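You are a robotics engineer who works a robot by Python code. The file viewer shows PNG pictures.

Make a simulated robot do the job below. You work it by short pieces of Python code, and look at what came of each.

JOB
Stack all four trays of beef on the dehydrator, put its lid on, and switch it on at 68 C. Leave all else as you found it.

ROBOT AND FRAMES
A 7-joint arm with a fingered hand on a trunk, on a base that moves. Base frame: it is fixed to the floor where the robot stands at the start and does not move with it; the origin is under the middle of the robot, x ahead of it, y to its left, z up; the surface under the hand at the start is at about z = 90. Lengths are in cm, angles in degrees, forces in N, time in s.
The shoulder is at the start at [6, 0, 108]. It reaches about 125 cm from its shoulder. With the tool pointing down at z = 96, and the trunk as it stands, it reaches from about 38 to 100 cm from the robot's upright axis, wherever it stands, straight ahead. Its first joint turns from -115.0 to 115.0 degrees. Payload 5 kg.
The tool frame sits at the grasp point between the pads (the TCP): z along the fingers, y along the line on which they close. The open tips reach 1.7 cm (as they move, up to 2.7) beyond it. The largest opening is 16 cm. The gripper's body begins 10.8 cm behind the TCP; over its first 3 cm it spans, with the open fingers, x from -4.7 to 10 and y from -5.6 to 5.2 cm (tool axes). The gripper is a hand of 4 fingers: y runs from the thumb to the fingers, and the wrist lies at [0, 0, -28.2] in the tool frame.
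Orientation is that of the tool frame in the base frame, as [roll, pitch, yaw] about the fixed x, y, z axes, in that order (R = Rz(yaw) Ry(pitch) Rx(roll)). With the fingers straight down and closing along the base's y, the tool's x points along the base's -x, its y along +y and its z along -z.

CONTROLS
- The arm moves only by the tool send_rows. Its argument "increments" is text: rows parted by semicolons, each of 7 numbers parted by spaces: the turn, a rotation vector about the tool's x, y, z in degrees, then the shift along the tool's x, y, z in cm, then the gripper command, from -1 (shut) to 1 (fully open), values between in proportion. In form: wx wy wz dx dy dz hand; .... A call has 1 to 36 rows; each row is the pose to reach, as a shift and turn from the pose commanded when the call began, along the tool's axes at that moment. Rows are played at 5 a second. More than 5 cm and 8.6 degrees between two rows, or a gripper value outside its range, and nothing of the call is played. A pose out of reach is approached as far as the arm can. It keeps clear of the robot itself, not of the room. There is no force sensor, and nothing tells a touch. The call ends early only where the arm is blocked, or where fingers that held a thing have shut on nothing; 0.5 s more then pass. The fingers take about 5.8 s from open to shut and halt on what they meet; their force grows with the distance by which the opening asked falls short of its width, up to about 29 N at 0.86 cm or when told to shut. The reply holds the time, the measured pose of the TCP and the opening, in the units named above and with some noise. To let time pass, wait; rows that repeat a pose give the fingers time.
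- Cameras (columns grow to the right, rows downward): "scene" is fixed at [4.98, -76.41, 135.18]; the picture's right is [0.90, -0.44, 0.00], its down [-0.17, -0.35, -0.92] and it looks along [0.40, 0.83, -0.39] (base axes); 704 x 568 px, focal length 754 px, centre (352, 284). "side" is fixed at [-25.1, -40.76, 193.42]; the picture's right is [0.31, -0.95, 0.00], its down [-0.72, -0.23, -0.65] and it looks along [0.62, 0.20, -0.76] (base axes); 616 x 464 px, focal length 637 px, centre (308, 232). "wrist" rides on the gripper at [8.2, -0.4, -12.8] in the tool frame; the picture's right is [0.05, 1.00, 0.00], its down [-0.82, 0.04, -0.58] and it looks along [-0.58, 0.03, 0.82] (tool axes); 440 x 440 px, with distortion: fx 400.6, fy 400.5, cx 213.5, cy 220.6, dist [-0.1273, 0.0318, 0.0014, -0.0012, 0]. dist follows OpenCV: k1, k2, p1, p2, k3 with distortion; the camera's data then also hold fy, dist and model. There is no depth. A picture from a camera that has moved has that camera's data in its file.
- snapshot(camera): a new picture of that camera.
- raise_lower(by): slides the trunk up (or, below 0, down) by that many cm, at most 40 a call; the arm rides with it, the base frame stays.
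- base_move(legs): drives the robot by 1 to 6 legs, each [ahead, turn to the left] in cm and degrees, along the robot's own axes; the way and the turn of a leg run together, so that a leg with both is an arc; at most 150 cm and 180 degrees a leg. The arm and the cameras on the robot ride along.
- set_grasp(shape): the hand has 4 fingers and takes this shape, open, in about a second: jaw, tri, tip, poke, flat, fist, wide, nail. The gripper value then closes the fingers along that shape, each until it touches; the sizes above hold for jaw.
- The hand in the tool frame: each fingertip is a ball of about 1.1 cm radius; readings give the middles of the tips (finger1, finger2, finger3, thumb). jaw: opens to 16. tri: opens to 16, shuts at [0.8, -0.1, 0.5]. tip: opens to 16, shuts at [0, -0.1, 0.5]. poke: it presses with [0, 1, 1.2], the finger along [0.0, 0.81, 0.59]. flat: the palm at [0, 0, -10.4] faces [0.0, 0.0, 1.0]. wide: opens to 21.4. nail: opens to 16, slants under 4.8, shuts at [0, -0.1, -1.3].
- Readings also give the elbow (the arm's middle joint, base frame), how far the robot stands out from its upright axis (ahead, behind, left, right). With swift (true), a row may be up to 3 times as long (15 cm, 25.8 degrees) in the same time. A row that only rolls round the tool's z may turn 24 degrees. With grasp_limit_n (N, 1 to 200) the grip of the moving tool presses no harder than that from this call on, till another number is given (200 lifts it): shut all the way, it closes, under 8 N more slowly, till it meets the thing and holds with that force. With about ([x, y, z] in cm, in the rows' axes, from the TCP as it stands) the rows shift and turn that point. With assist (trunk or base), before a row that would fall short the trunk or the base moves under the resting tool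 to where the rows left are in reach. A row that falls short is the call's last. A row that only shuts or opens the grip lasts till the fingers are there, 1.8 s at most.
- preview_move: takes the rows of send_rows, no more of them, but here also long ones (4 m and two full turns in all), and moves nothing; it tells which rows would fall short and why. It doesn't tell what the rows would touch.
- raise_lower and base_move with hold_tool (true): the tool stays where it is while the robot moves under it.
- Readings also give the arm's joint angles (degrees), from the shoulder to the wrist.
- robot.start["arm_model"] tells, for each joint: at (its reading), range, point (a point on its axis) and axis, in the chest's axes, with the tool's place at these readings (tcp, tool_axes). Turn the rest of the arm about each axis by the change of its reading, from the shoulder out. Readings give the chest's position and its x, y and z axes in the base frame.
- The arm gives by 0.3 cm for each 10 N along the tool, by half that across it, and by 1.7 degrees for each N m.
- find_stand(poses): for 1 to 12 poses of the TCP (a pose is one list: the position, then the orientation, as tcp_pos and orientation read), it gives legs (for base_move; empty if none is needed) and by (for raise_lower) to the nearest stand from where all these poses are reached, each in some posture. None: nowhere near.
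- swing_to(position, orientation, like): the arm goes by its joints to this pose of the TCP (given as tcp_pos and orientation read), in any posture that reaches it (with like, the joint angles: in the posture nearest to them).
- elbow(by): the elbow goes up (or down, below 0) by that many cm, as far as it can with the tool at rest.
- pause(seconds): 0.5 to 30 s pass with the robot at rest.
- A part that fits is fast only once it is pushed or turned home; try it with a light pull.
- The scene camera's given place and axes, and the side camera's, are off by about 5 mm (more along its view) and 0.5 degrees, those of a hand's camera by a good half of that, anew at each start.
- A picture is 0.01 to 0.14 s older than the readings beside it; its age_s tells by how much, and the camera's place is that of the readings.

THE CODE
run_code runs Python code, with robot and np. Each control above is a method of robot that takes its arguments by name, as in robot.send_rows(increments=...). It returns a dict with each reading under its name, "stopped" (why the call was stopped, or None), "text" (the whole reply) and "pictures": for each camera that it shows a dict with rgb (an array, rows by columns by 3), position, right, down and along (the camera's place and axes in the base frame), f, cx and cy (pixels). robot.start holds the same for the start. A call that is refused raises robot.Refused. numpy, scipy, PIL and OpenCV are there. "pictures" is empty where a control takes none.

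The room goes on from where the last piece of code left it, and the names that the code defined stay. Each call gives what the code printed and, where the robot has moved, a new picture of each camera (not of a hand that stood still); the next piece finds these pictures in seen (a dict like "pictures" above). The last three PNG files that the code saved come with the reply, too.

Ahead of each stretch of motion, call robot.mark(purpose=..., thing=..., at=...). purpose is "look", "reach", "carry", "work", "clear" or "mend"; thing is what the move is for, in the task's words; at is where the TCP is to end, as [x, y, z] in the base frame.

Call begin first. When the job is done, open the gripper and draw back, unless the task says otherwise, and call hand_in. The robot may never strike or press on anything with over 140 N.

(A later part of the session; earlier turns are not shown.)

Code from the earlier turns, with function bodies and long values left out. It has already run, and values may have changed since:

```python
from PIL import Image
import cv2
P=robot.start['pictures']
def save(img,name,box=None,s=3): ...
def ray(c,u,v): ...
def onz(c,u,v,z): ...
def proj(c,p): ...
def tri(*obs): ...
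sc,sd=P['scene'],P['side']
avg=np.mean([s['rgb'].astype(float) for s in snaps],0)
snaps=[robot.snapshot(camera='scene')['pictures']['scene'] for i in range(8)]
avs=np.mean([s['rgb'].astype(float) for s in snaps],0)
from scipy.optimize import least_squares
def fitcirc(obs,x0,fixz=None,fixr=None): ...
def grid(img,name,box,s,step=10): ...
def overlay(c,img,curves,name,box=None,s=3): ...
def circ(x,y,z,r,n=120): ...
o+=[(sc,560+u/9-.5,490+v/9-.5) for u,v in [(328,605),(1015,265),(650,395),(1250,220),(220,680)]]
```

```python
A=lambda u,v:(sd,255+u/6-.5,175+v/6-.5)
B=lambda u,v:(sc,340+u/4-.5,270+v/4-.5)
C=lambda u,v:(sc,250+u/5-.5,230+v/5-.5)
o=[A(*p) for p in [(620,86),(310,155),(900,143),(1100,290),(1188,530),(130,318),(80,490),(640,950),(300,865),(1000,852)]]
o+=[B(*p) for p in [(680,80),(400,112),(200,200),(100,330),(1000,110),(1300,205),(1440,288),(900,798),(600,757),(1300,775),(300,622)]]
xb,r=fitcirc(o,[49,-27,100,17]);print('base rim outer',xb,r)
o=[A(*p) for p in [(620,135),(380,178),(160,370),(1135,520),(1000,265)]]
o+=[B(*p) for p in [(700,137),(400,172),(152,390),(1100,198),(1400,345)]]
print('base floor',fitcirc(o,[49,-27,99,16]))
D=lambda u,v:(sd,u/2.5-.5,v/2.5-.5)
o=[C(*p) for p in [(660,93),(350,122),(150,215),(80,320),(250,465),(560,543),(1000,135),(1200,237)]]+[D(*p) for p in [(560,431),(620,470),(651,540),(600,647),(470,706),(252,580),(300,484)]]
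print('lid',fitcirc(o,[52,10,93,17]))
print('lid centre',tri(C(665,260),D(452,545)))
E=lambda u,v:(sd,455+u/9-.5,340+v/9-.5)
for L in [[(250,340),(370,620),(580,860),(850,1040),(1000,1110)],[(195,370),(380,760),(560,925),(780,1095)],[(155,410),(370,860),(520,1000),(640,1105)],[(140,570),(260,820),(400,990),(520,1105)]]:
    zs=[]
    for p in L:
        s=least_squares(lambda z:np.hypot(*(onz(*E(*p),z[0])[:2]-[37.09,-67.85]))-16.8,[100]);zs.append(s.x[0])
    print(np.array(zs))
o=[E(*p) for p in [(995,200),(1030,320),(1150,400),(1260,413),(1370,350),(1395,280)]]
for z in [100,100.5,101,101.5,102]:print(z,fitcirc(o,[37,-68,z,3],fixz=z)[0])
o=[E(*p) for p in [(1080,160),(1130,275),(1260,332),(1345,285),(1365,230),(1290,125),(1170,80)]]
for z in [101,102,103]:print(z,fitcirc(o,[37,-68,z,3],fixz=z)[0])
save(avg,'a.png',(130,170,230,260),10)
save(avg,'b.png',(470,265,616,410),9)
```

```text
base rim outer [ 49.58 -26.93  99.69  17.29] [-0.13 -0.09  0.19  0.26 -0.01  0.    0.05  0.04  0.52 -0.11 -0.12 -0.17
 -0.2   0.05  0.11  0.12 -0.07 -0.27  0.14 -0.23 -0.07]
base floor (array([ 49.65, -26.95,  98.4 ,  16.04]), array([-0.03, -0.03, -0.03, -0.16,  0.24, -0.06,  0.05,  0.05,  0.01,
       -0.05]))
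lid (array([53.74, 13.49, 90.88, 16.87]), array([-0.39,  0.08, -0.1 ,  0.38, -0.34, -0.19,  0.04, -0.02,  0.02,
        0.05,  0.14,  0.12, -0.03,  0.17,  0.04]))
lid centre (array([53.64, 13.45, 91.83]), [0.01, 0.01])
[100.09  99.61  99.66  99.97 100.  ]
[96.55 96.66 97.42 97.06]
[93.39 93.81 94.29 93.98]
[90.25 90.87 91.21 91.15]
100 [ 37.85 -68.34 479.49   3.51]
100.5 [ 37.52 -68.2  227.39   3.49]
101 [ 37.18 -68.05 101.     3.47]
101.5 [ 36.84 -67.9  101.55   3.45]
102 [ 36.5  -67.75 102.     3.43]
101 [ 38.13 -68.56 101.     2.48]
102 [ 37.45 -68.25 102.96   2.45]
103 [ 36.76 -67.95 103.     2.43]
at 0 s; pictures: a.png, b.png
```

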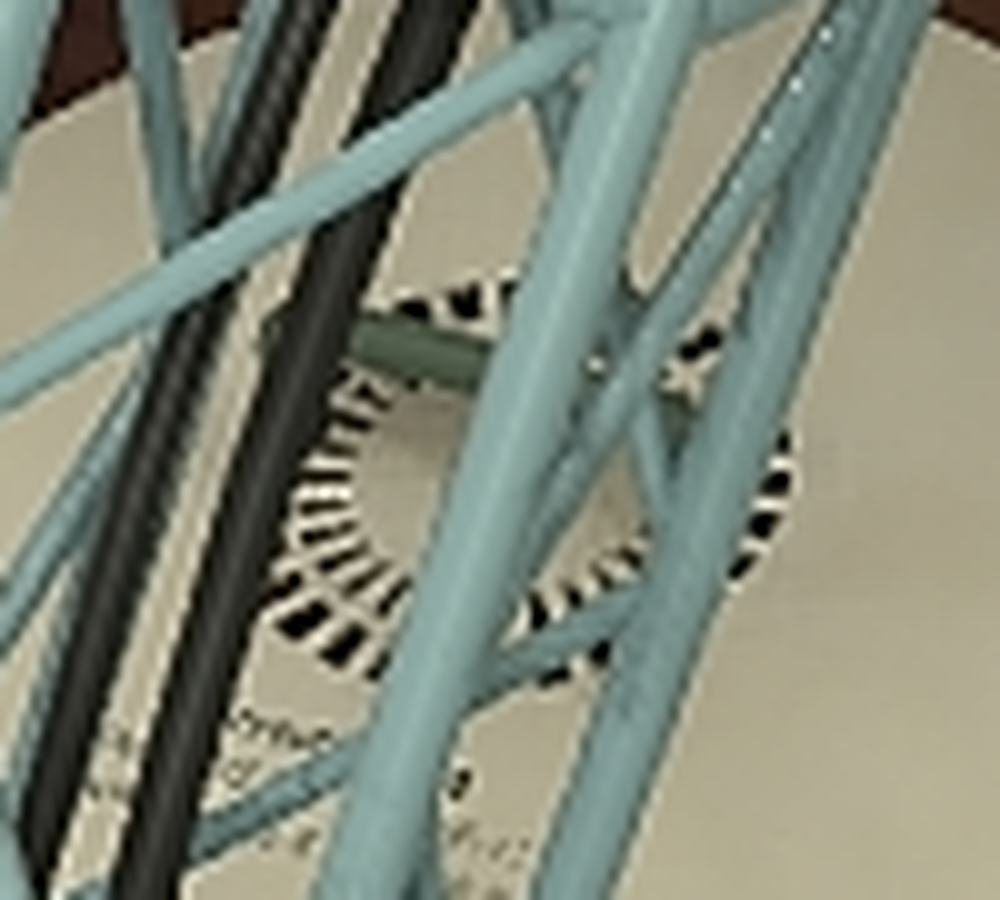

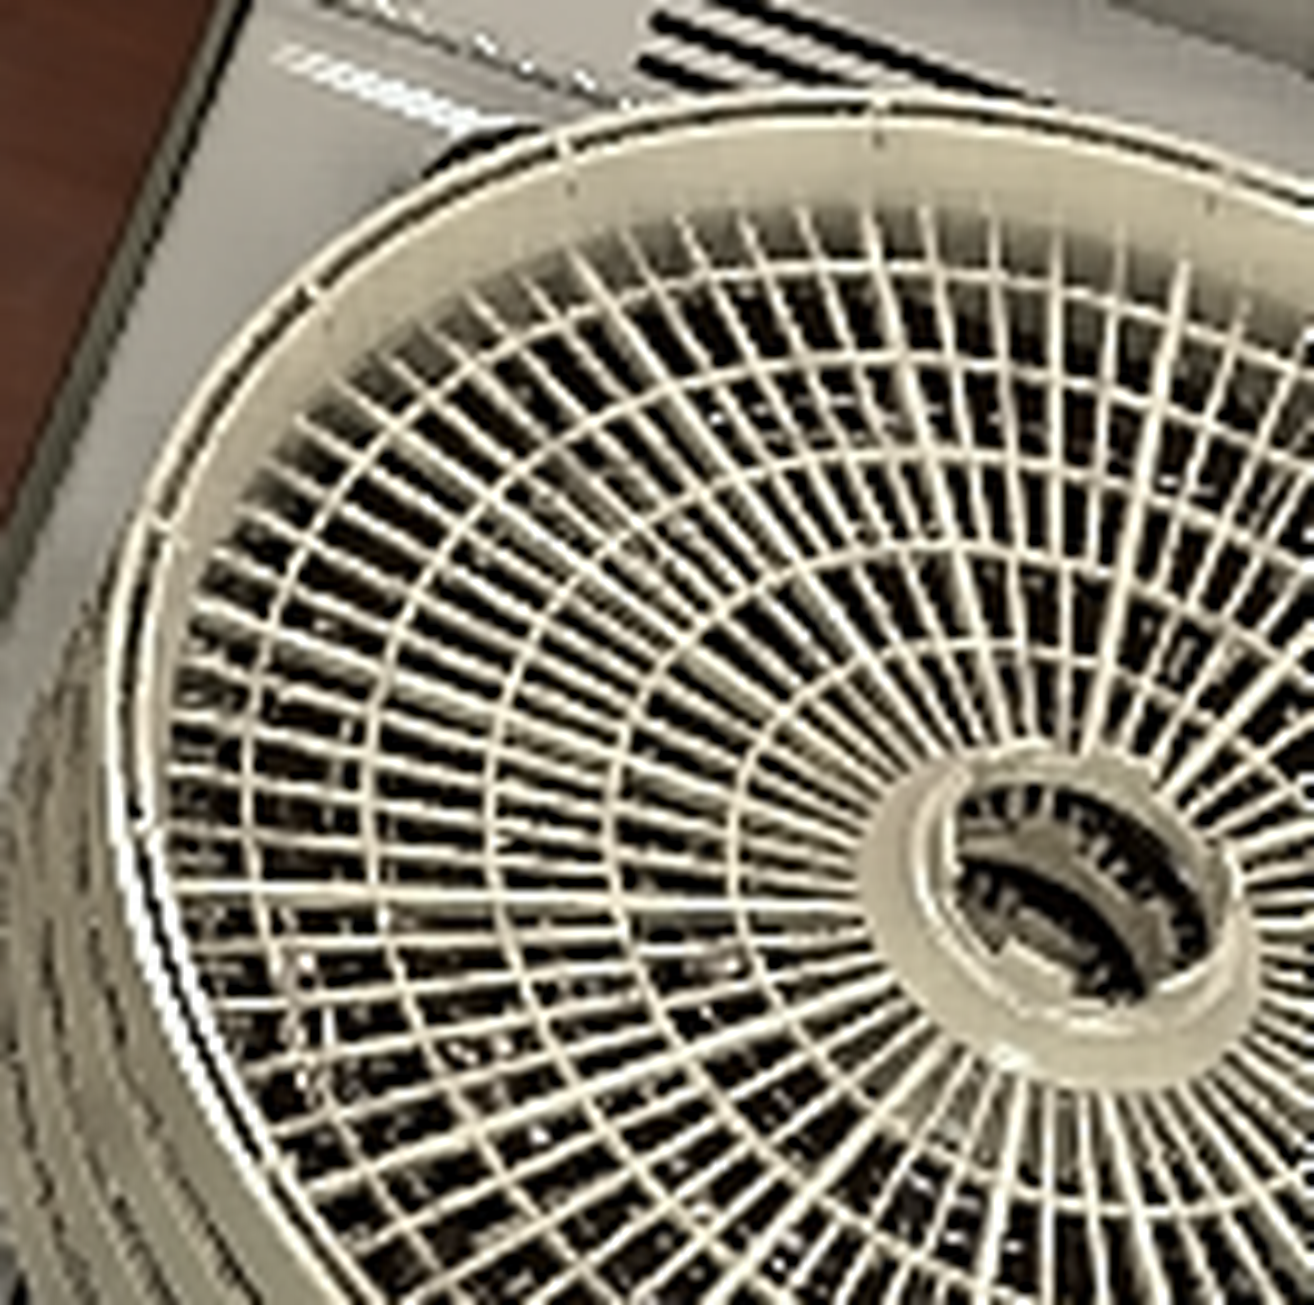

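```python
from scipy.spatial.transform import Rotation as Ro, Slerp
def Rof(o): return Ro.from_euler('xyz',o,degrees=True)
S={'p':np.array(robot.start['tcp_pos'],float),'R':Rof([180,0,180]),'g':1.0}
def sync(r):
    S['p']=np.array(r['tcp_pos'],float);S['R']=Rof(r['orientation'])
def down(az,tilt=0):
    # tool down, camera looks toward azimuth az; tilt swings the fingers toward az
    return Ro.from_euler('z',az,degrees=True)*Ro.from_euler('y',-tilt,degrees=True)*Rof([180,0,180])
def show(r):
    for k in ['stopped','time_s','tcp_pos','orientation','grip_width','fingertips','joint angles','elbow','robot x, y, heading','chest position']:
        print(k,':',r.get(k))
def plan(wps,v=4.0,w=7.0,smooth=2,ease=True):
    # wps: (p,R,g[,v]) -> list of rows (p,R,g)
    ps=[S['p']];Rs=[S['R']];gs=[S['g']];T=[0.]
    for wp in wps:
        p=np.array(wp[0],float) if wp[0] is not None else ps[-1];R=wp[1] if wp[1] is not None else Rs[-1];g=wp[2] if wp[2] is not None else gs[-1]
        vv=wp[3] if len(wp)>3 else v
        T.append(T[-1]+max(np.linalg.norm(p-ps[-1])/vv,np.degrees((Rs[-1].inv()*R).magnitude())/w,abs(g-gs[-1])/0.075,0.3));ps.append(p);Rs.append(R);gs.append(g)
    n=int(np.ceil(T[-1]));t=np.linspace(0,T[-1],n+1)
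    pp=np.array([np.interp(t,T,np.array(ps)[:,i]) for i in range(3)]).T
    q=Slerp(T,Ro.concatenate(Rs))(np.clip(t,0,T[-1])).as_quat()
    for i in range(1,len(q)):
        if q[i]@q[i-1]<0:q[i]*=-1
    X=np.c_[pp,q,np.interp(t,T,gs)]
    for k in range(smooth):
        X=np.vstack([X[:1],(X[1:]+X[:-1])/2,X[-1:]])
    return [(x[:3],Ro.from_quat(x[3:7]),x[7]) for x in X[1:]]
def rowtext(rows):
    out=[]
    for p,R,g in rows:
        rv=(S['R'].inv()*R).as_rotvec(degrees=True);d=S['R'].inv().apply(p-S['p'])
        out.append(' '.join('%.3f'%a for a in [*rv,*d,float(np.clip(g,-1,1))]))
    return '; '.join(out)
def play(rows,**kw):
    global last
    while rows:
        ch,rows=rows[:36],rows[36:]
        last=robot.send_rows(increments=rowtext(ch),**kw)
        S['p'],S['R'],S['g']=ch[-1]
        if last['stopped']:
            print('STOPPED',last['text']);sync(last);break
    return last
def prev(rows):
    idx=np.unique(np.linspace(0,len(rows)-1,min(36,len(rows))).astype(int))
    print(robot.preview_move(increments=rowtext([rows[i] for i in idx]))['text'])
rows=plan([([41,-52,122],down(-95,10),1)])
prev(rows)
robot.mark(purpose='look',thing='trays of beef',at=[41,-52,122])
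r=play(rows);show(r)
```

```text
every row is in reach
fingertips at the last pose, as now bent (base frame): [[50.3, -49.9, 120.7], [50.0, -52.9, 121.2], [49.8, -55.8, 121.8], [31.9, -51.2, 121.5]]
stopped : None
time_s : 3.7
tcp_pos : [41.11, -51.85, 121.87]
orientation : [-180.0, 9.6, 85.1]
grip_width : 16.0
fingertips : [[3.03, 8.96, 0.55], [0.02, 8.96, 0.6], [-2.92, 8.95, 0.56], [-0.02, -9.24, 0.36]]
joint angles : [34.0, 11.0, -22.3, 93.4, -2.2, 68.9, -50.1]
elbow : [16.23, -8.77, 156.08]
robot x, y, heading : [0.25, 0.42, -0.0]
chest position : [0.07, -0.06, 108.1]
at 4 s; pictures: scene, wrist, side
```

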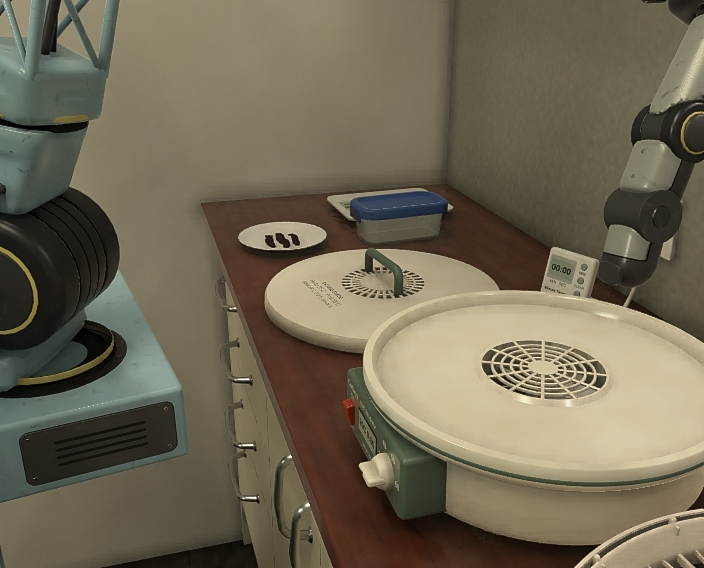

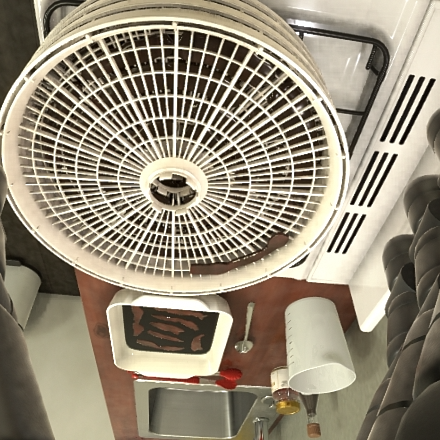

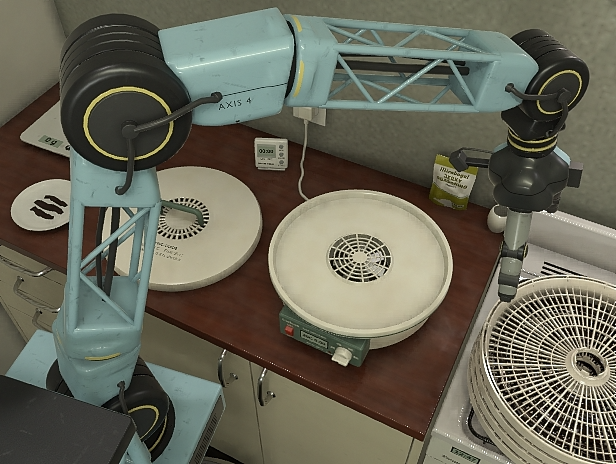

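```python
def snap(cam,n=6):
    ss=[robot.snapshot(camera=cam)['pictures'][cam] for i in range(n)]
    c=dict(ss[-1]);c['rgb']=np.mean([s['rgb'].astype(float) for s in ss],0)
    for k in ['position','right','down','along']: c[k]=np.mean([s[k] for s in ss],0)
    return c
w1=snap('wrist');sd1=snap('side')
print({a:b for a,b in w1.items() if a!='rgb'})
save(w1['rgb'],'a.png',None,3.2)
save(w1['rgb'],'b.png',(125,140,225,230),12)
save(sd1['rgb'],'c.png',(90,150,280,300),7)
```

```text
{'position': array([ 41.62, -41.74, 132.99]), 'right': array([ 1.  , -0.04, -0.01]), 'down': array([-0.02, -0.71,  0.71]), 'along': array([-0.03, -0.71, -0.71]), 'f': 400.6, 'cx': 213.5, 'cy': 220.6, 'fy': 400.5, 'dist': array([-0.13,  0.03,  0.  , -0.  ,  0.  ]), 'model': 'radial', 'age_s': 0.021}
at 4 s; pictures: a.png, b.png, c.png
```

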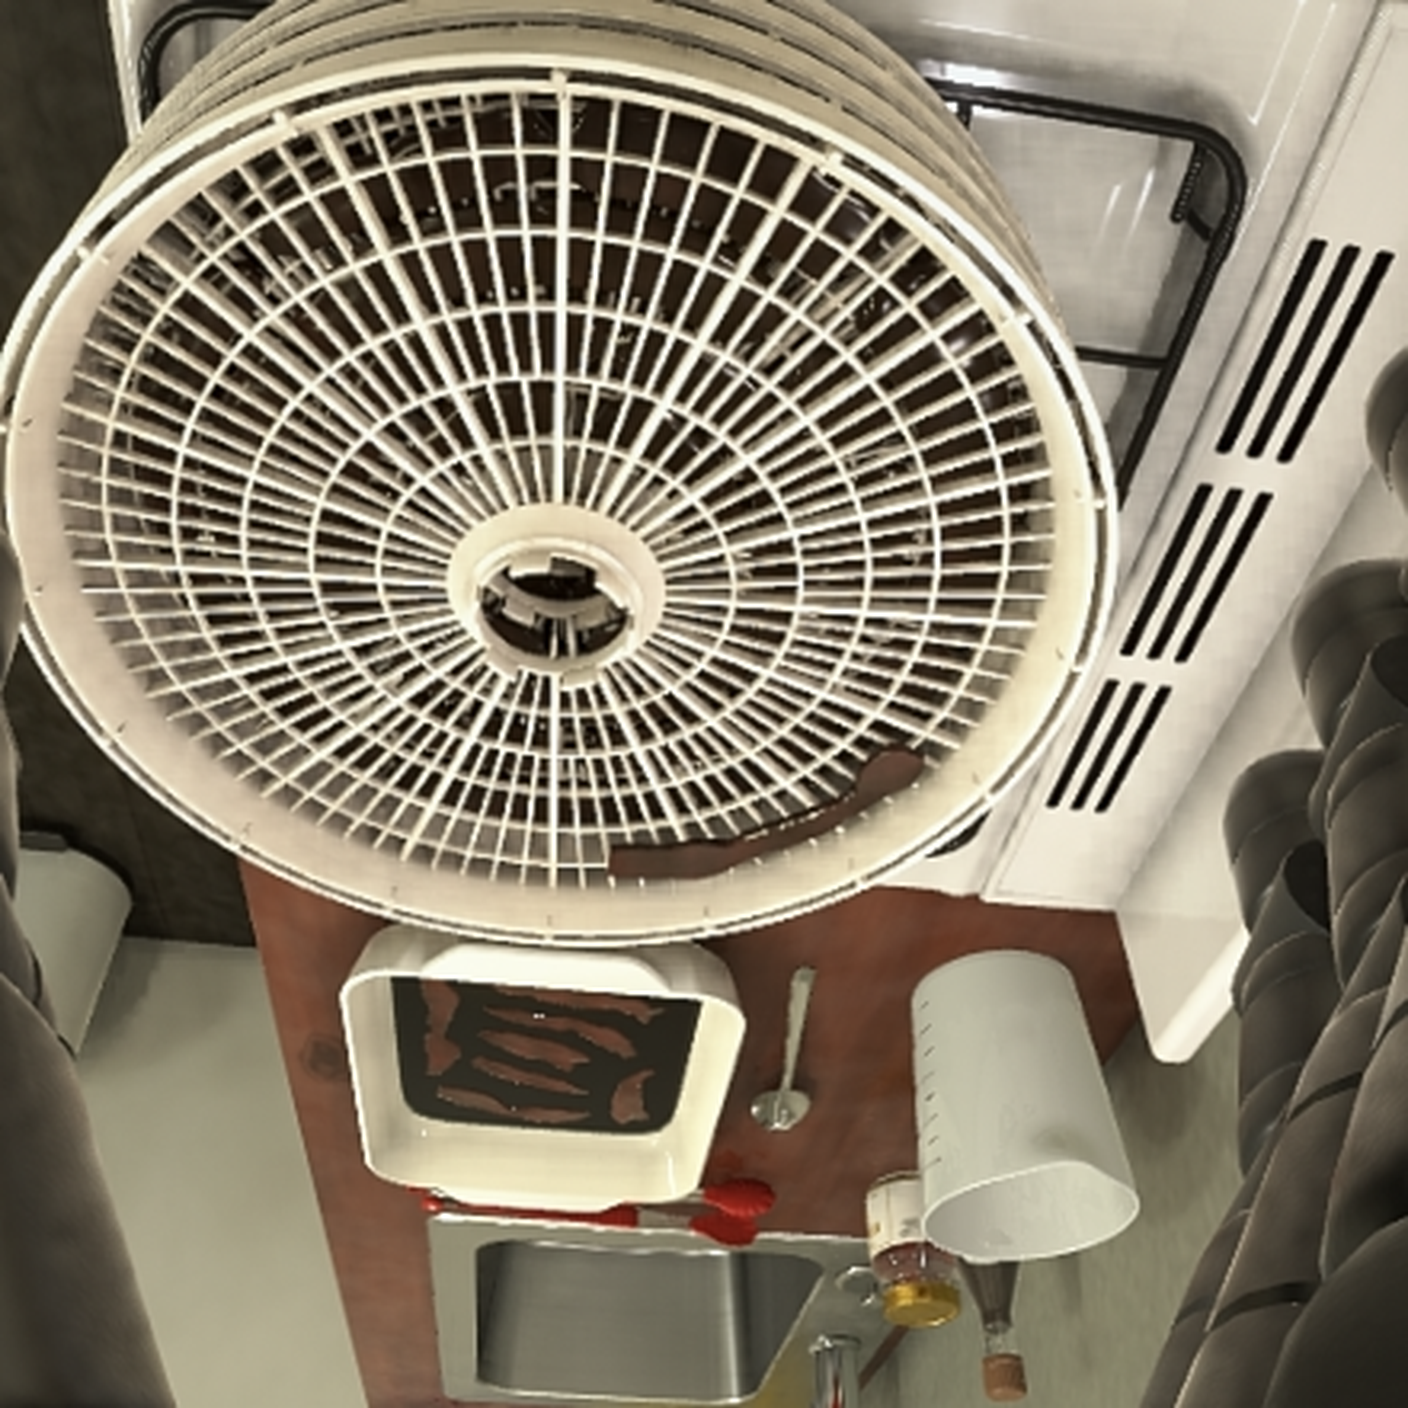

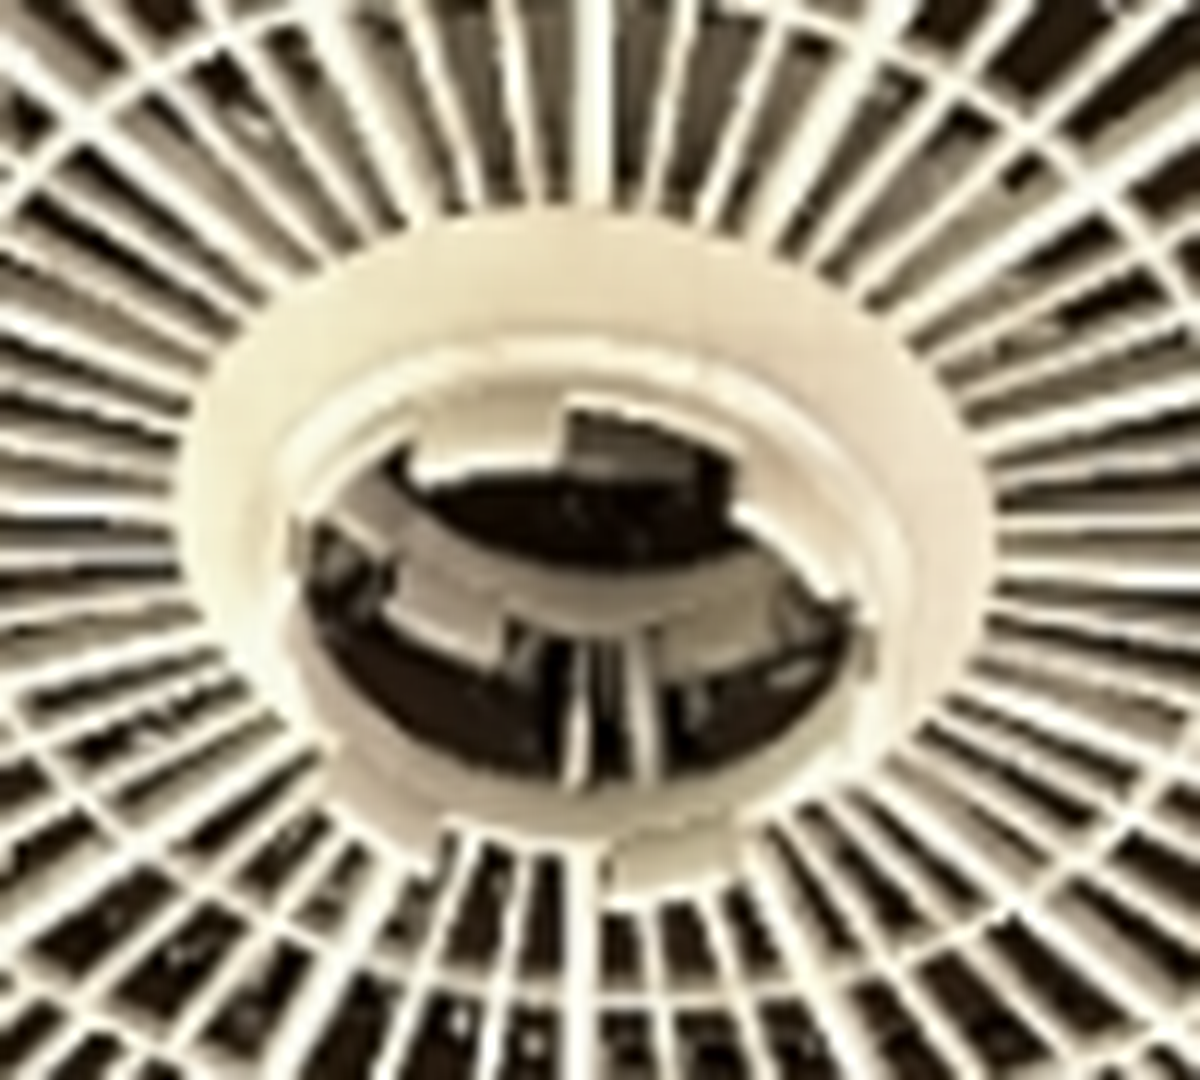

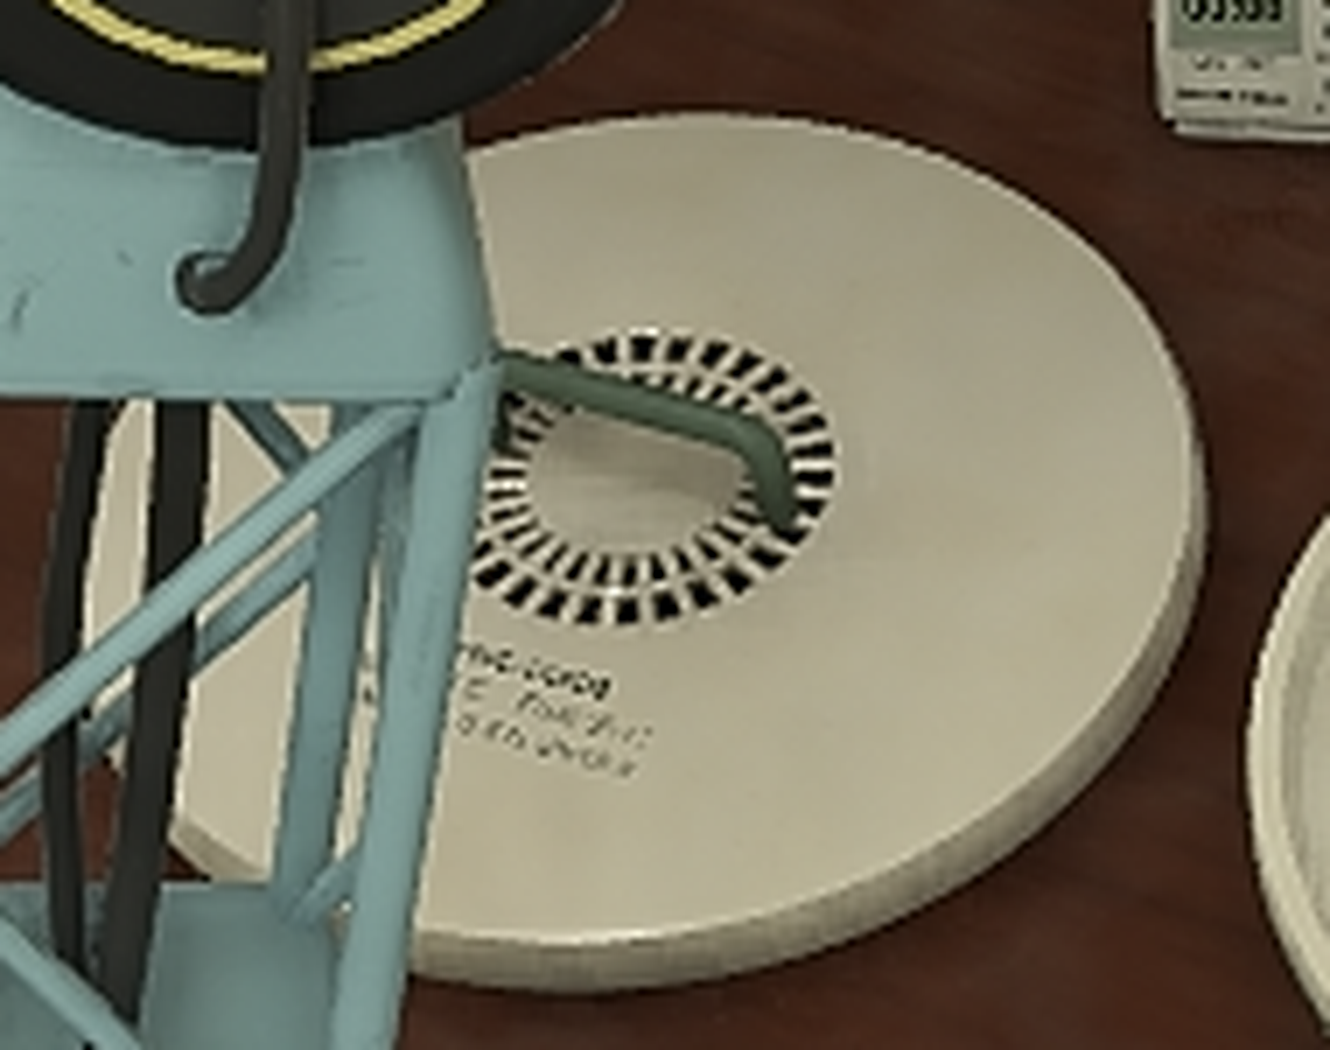

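```python
W=lambda u,v:(w1,u/3.2-.5,v/3.2-.5)
H=lambda u,v:(w1,125+u/12-.5,140+v/12-.5)
og=[W(*p) for p in [(557,78),(283,122),(85,250),(832,157),(1020,320),(1101,502),(1077,665),(985,800),(860,883),(548,939),(240,845),(395,915)]]
for z in [102.5,103,103.2,103.5]:
    x,r=fitcirc(og,[37,-68,z,16.6],fixz=z);print('groove',z,x,r.std())
of=[H(*p) for p in [(175,500),(250,325),(400,230),(570,205),(780,255),(920,360),(995,540),(950,700),(240,670)]]
for z in [100.5,101,101.5]:
    x,r=fitcirc(of,[37,-68,z,3],fixz=z);print('flange',z,x,r.std())
print('flange both',fitcirc(of+[E(*p) for p in [(995,200),(1030,320),(1150,400),(1260,413),(1370,350),(1395,280)]],[37,-68,101,3.5]))
ot=[H(*p) for p in [(415,480),(560,462),(735,515),(835,595),(610,900),(740,865),(435,875),(325,795),(865,745),(285,570)]]
for z in [102,102.5,103]:
    x,r=fitcirc(ot,[37,-68,z,3],fixz=z);print('teeth top',z,x,r.std())
on=[H(*p) for p in [(570,402),(735,445),(410,425),(305,510),(450,825),(600,848),(745,810),(850,720)]]
for z in [101.5,102,102.5]:
    x,r=fitcirc(on,[37,-68,z,3],fixz=z);print('notch',z,x,r.std())
ob=[H(*p) for p in [(570,325),(350,385),(265,520),(800,415),(915,580)]]
for z in [101,101.5,102]:
    x,r=fitcirc(ob,[37,-68,z,3],fixz=z);print('foot',z,x,r.std())
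ob=[H(*p) for p in [(570,790),(400,725),(310,600),(750,755),(850,640)]]
for z in [100.5,101,101.5]:
    x,r=fitcirc(ob,[37,-68,z,3],fixz=z);print('inner low',z,x,r.std())
om=[W(*p) for p in [(563,152),(300,205),(140,370),(105,500),(200,725),(400,843),(555,866),(930,690),(1008,520),(950,320),(780,195)]]
for z in [100.5,101,101.5]:
    x,r=fitcirc(om,[37,-68,z,14],fixz=z);print('mesh ring',z,x,r.std())
g=w1['rgb'];save(np.clip((g-150)*2.4,0,255),'a.png',(125,140,225,230),12)
save(np.clip((sd1['rgb']-60)*1.4,0,255),'b.png',(560,342,616,392),20)
```

```text
groove 102.5 [ 36.15 -68.68 102.5   17.16] 0.07021842357972544
groove 103 [ 36.24 -68.23 103.    16.88] 0.06906692434088589
groove 103.2 [ 36.27 -68.06 103.2   16.76] 0.06860632464547539
groove 103.5 [ 36.33 -67.79 103.5   16.59] 0.06791542510305293
flange 100.5 [ 36.11 -68.76 102.46   3.62] 0.02114870243476166
flange 101 [ 36.19 -68.35 100.88   3.57] 0.020823237656672933
flange 101.5 [ 36.28 -67.93 101.5    3.51] 0.020497772843040947
flange both (array([ 36.41, -67.61, 102.03,   3.46]), array([ 0.07,  0.1 ,  0.14,  0.13,  0.08,  0.  , -0.09, -0.08, -0.03,
       -0.27, -0.03, -0.09, -0.12, -0.01,  0.21]))
teeth top 102 [ 35.99 -69.17 102.45   2.57] 0.048640119732029606
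teeth top 102.5 [ 36.08 -68.73 102.5    2.53] 0.04785534853507752
teeth top 103 [ 36.17 -68.29 103.12   2.49] 0.04707057731932294
notch 101.5 [ 36.01 -68.96  99.55   2.58] 0.02646765652554117
notch 102 [ 36.1  -68.53 101.08   2.54] 0.026047401581959003
notch 102.5 [ 36.19 -68.1  102.93   2.5 ] 0.025627146632386757
foot 101 [ 36.1  -68.89 101.     2.86] 0.05320025202277075
foot 101.5 [ 36.19 -68.47 100.     2.82] 0.05236873823685429
foot 102 [ 36.27 -68.04 230.57   2.77] 0.051537224450933075
inner low 100.5 [ 36.   -69.31 100.75   2.44] 0.01160367945986793
inner low 101 [ 36.08 -68.89 102.47   2.4 ] 0.011425106358317939
inner low 101.5 [ 36.17 -68.46 100.64   2.36] 0.011246533267547137
mesh ring 100.5 [ 35.98 -68.68 100.5   14.75] 0.4361789671970972
mesh ring 101 [ 36.06 -68.27 101.    14.52] 0.4294664562765956
mesh ring 101.5 [ 36.15 -67.85 101.69  14.3 ] 0.4227539451245538
at 4 s; pictures: a.png, b.png
```

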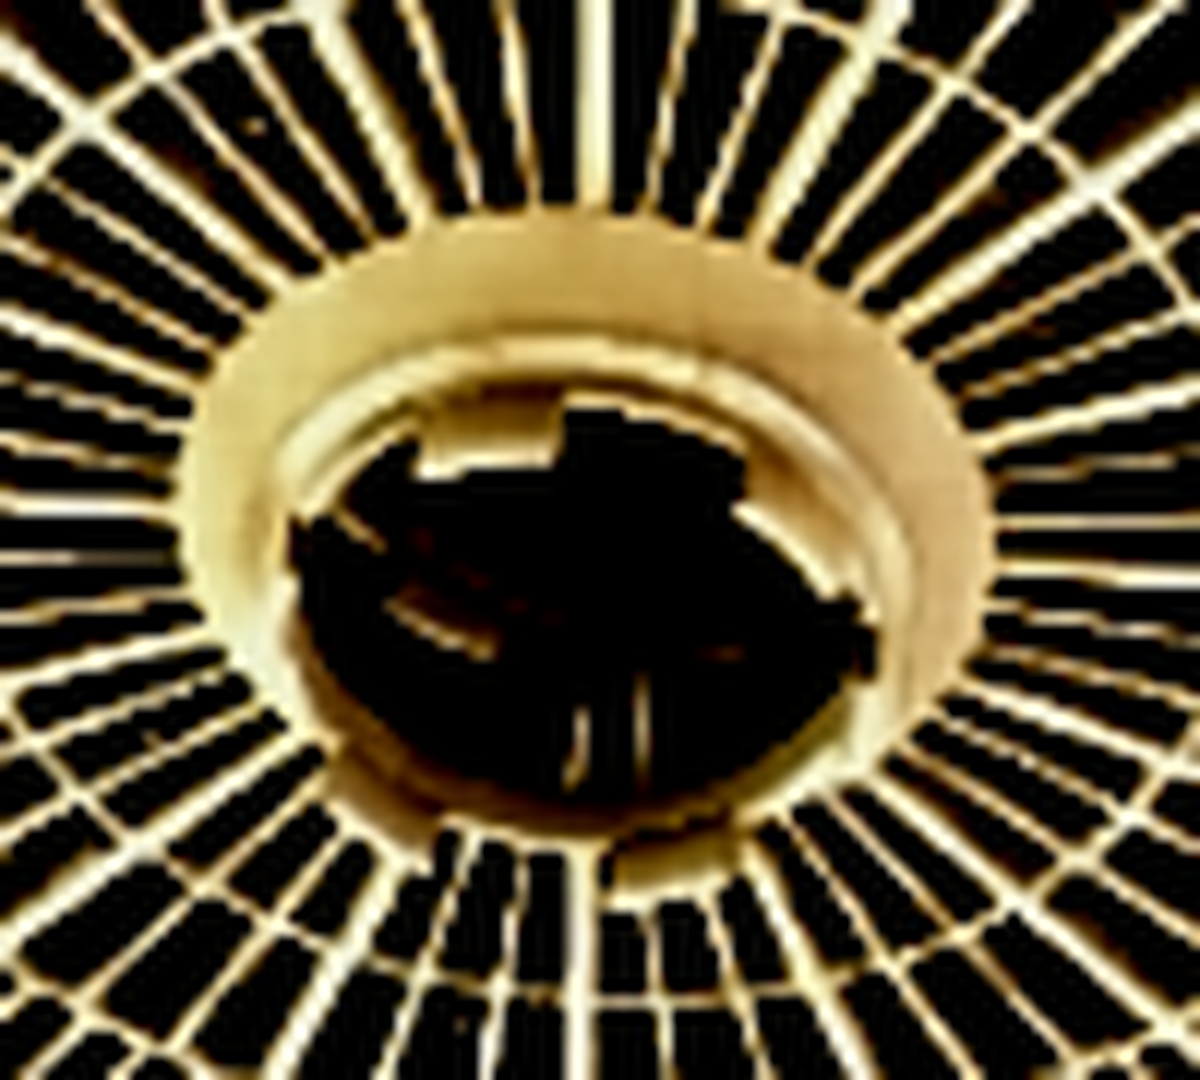

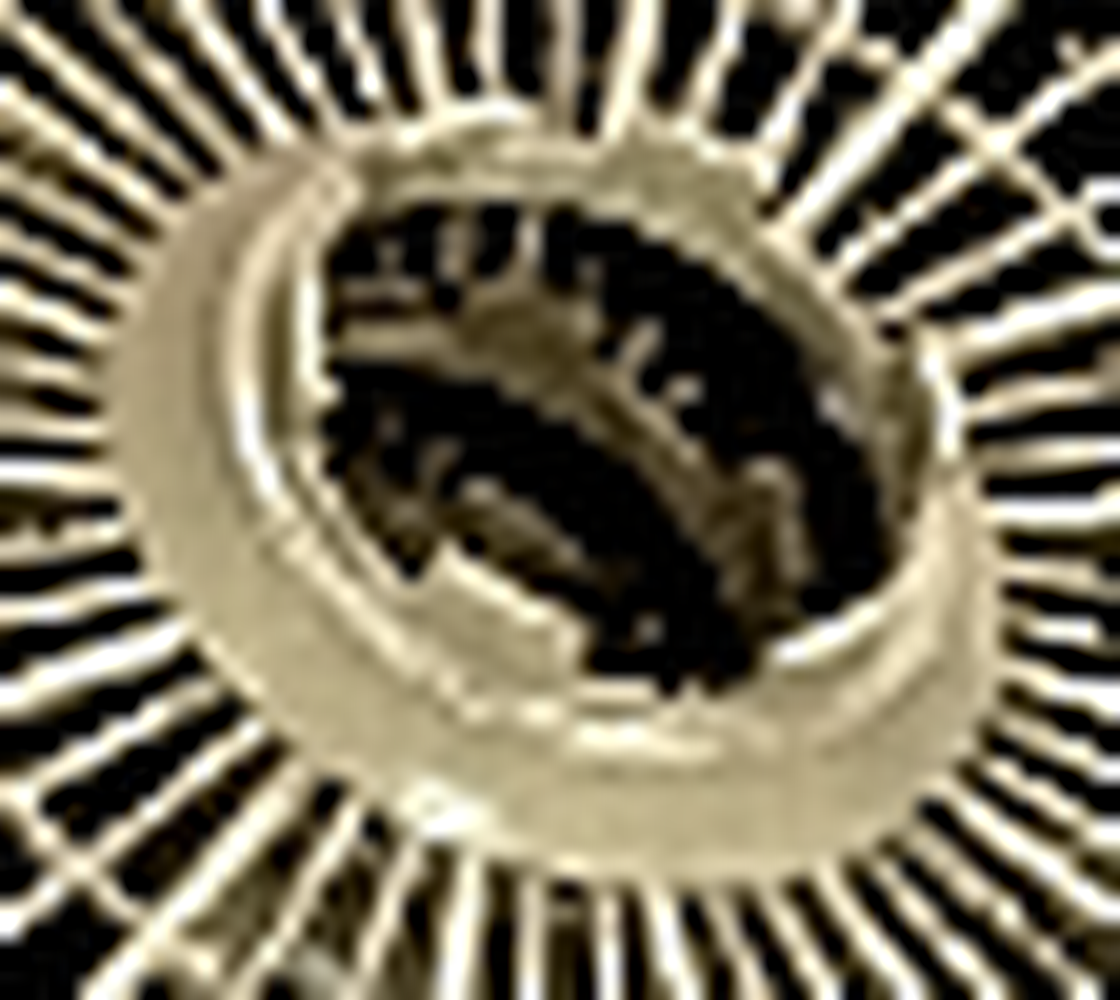

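```python
for o in ot:
    p=onz(*o,103.25);print(round(np.degrees(np.arctan2(p[1]+68.07,p[0]-36.22))),end=' ')
G=lambda w:2*w/16-1
robot.mark(purpose='reach',thing='top tray of beef',at=[36.3,-68,104.3])
r=play(plan([([37,-66,113],down(-105),G(9)),([36.3,-68,108],None,G(7.4))]));show(r)
```

```text
113 85 50 23 -87 -58 -123 -153 -16 147 stopped : None
time_s : 7.6
tcp_pos : [36.43, -68.06, 107.84]
orientation : [179.8, 0.1, 75.0]
grip_width : 7.34
fingertips : [[2.98, 4.59, 0.56], [-0.02, 4.56, 0.58], [-3.0, 4.6, 0.51], [-0.04, -5.0, 0.38]]
joint angles : [33.2, 42.2, -55.6, 79.2, 35.0, 76.5, -74.8]
elbow : [33.75, -22.42, 143.32]
robot x, y, heading : [0.25, 0.42, -0.0]
chest position : [0.05, -0.06, 108.07]
at 8 s; pictures: scene, wrist, side
```

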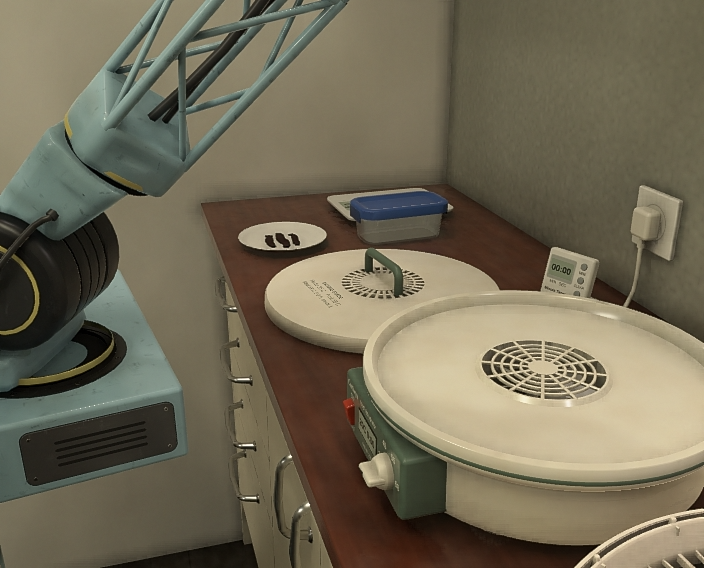

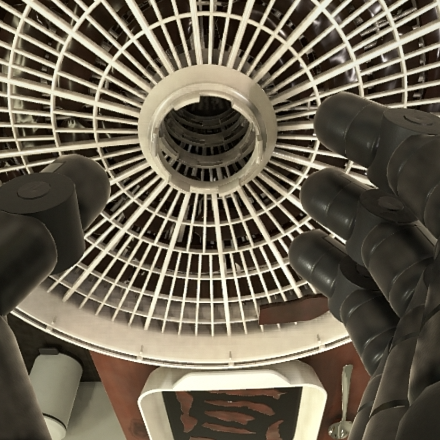

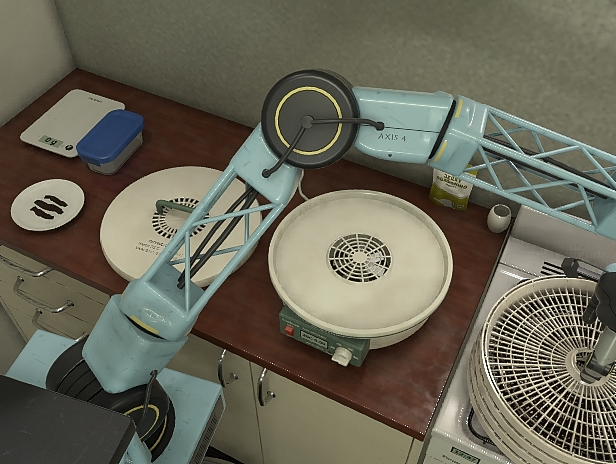

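```python
w2=snap('wrist');sd2=snap('side')
def tips(r): return Rof(r['orientation']).apply(np.array(r['fingertips']))+np.array(r['tcp_pos'])
def ball(c,p,rad=1.1,n=30):
    d=p-c['position'];d/=np.linalg.norm(d);a=np.cross(d,[0.1,0.2,1]);a/=np.linalg.norm(a);b=np.cross(d,a)
    t=np.linspace(0,2*np.pi,n,endpoint=False);return p+rad*(np.outer(np.cos(t),a)+np.outer(np.sin(t),b))
T=tips(r)
cv=[circ(36.27,-68.06,101.35,3.52,50),circ(36.27,-68.06,103.25,2.48,50),circ(36.27,-68.06,103.2,16.76)]
overlay(w2,w2['rgb'],cv+[np.vstack([ball(w2,t) for t in T])],'a.png',None,3)
save(w2['rgb'],'b.png',(125,50,295,210),8)
overlay(sd2,sd2['rgb'],cv+[np.vstack([ball(sd2,t) for t in T])],'c.png',(516,280,616,400),10)
```

```text
at 8 s; pictures: a.png, b.png, c.png
```

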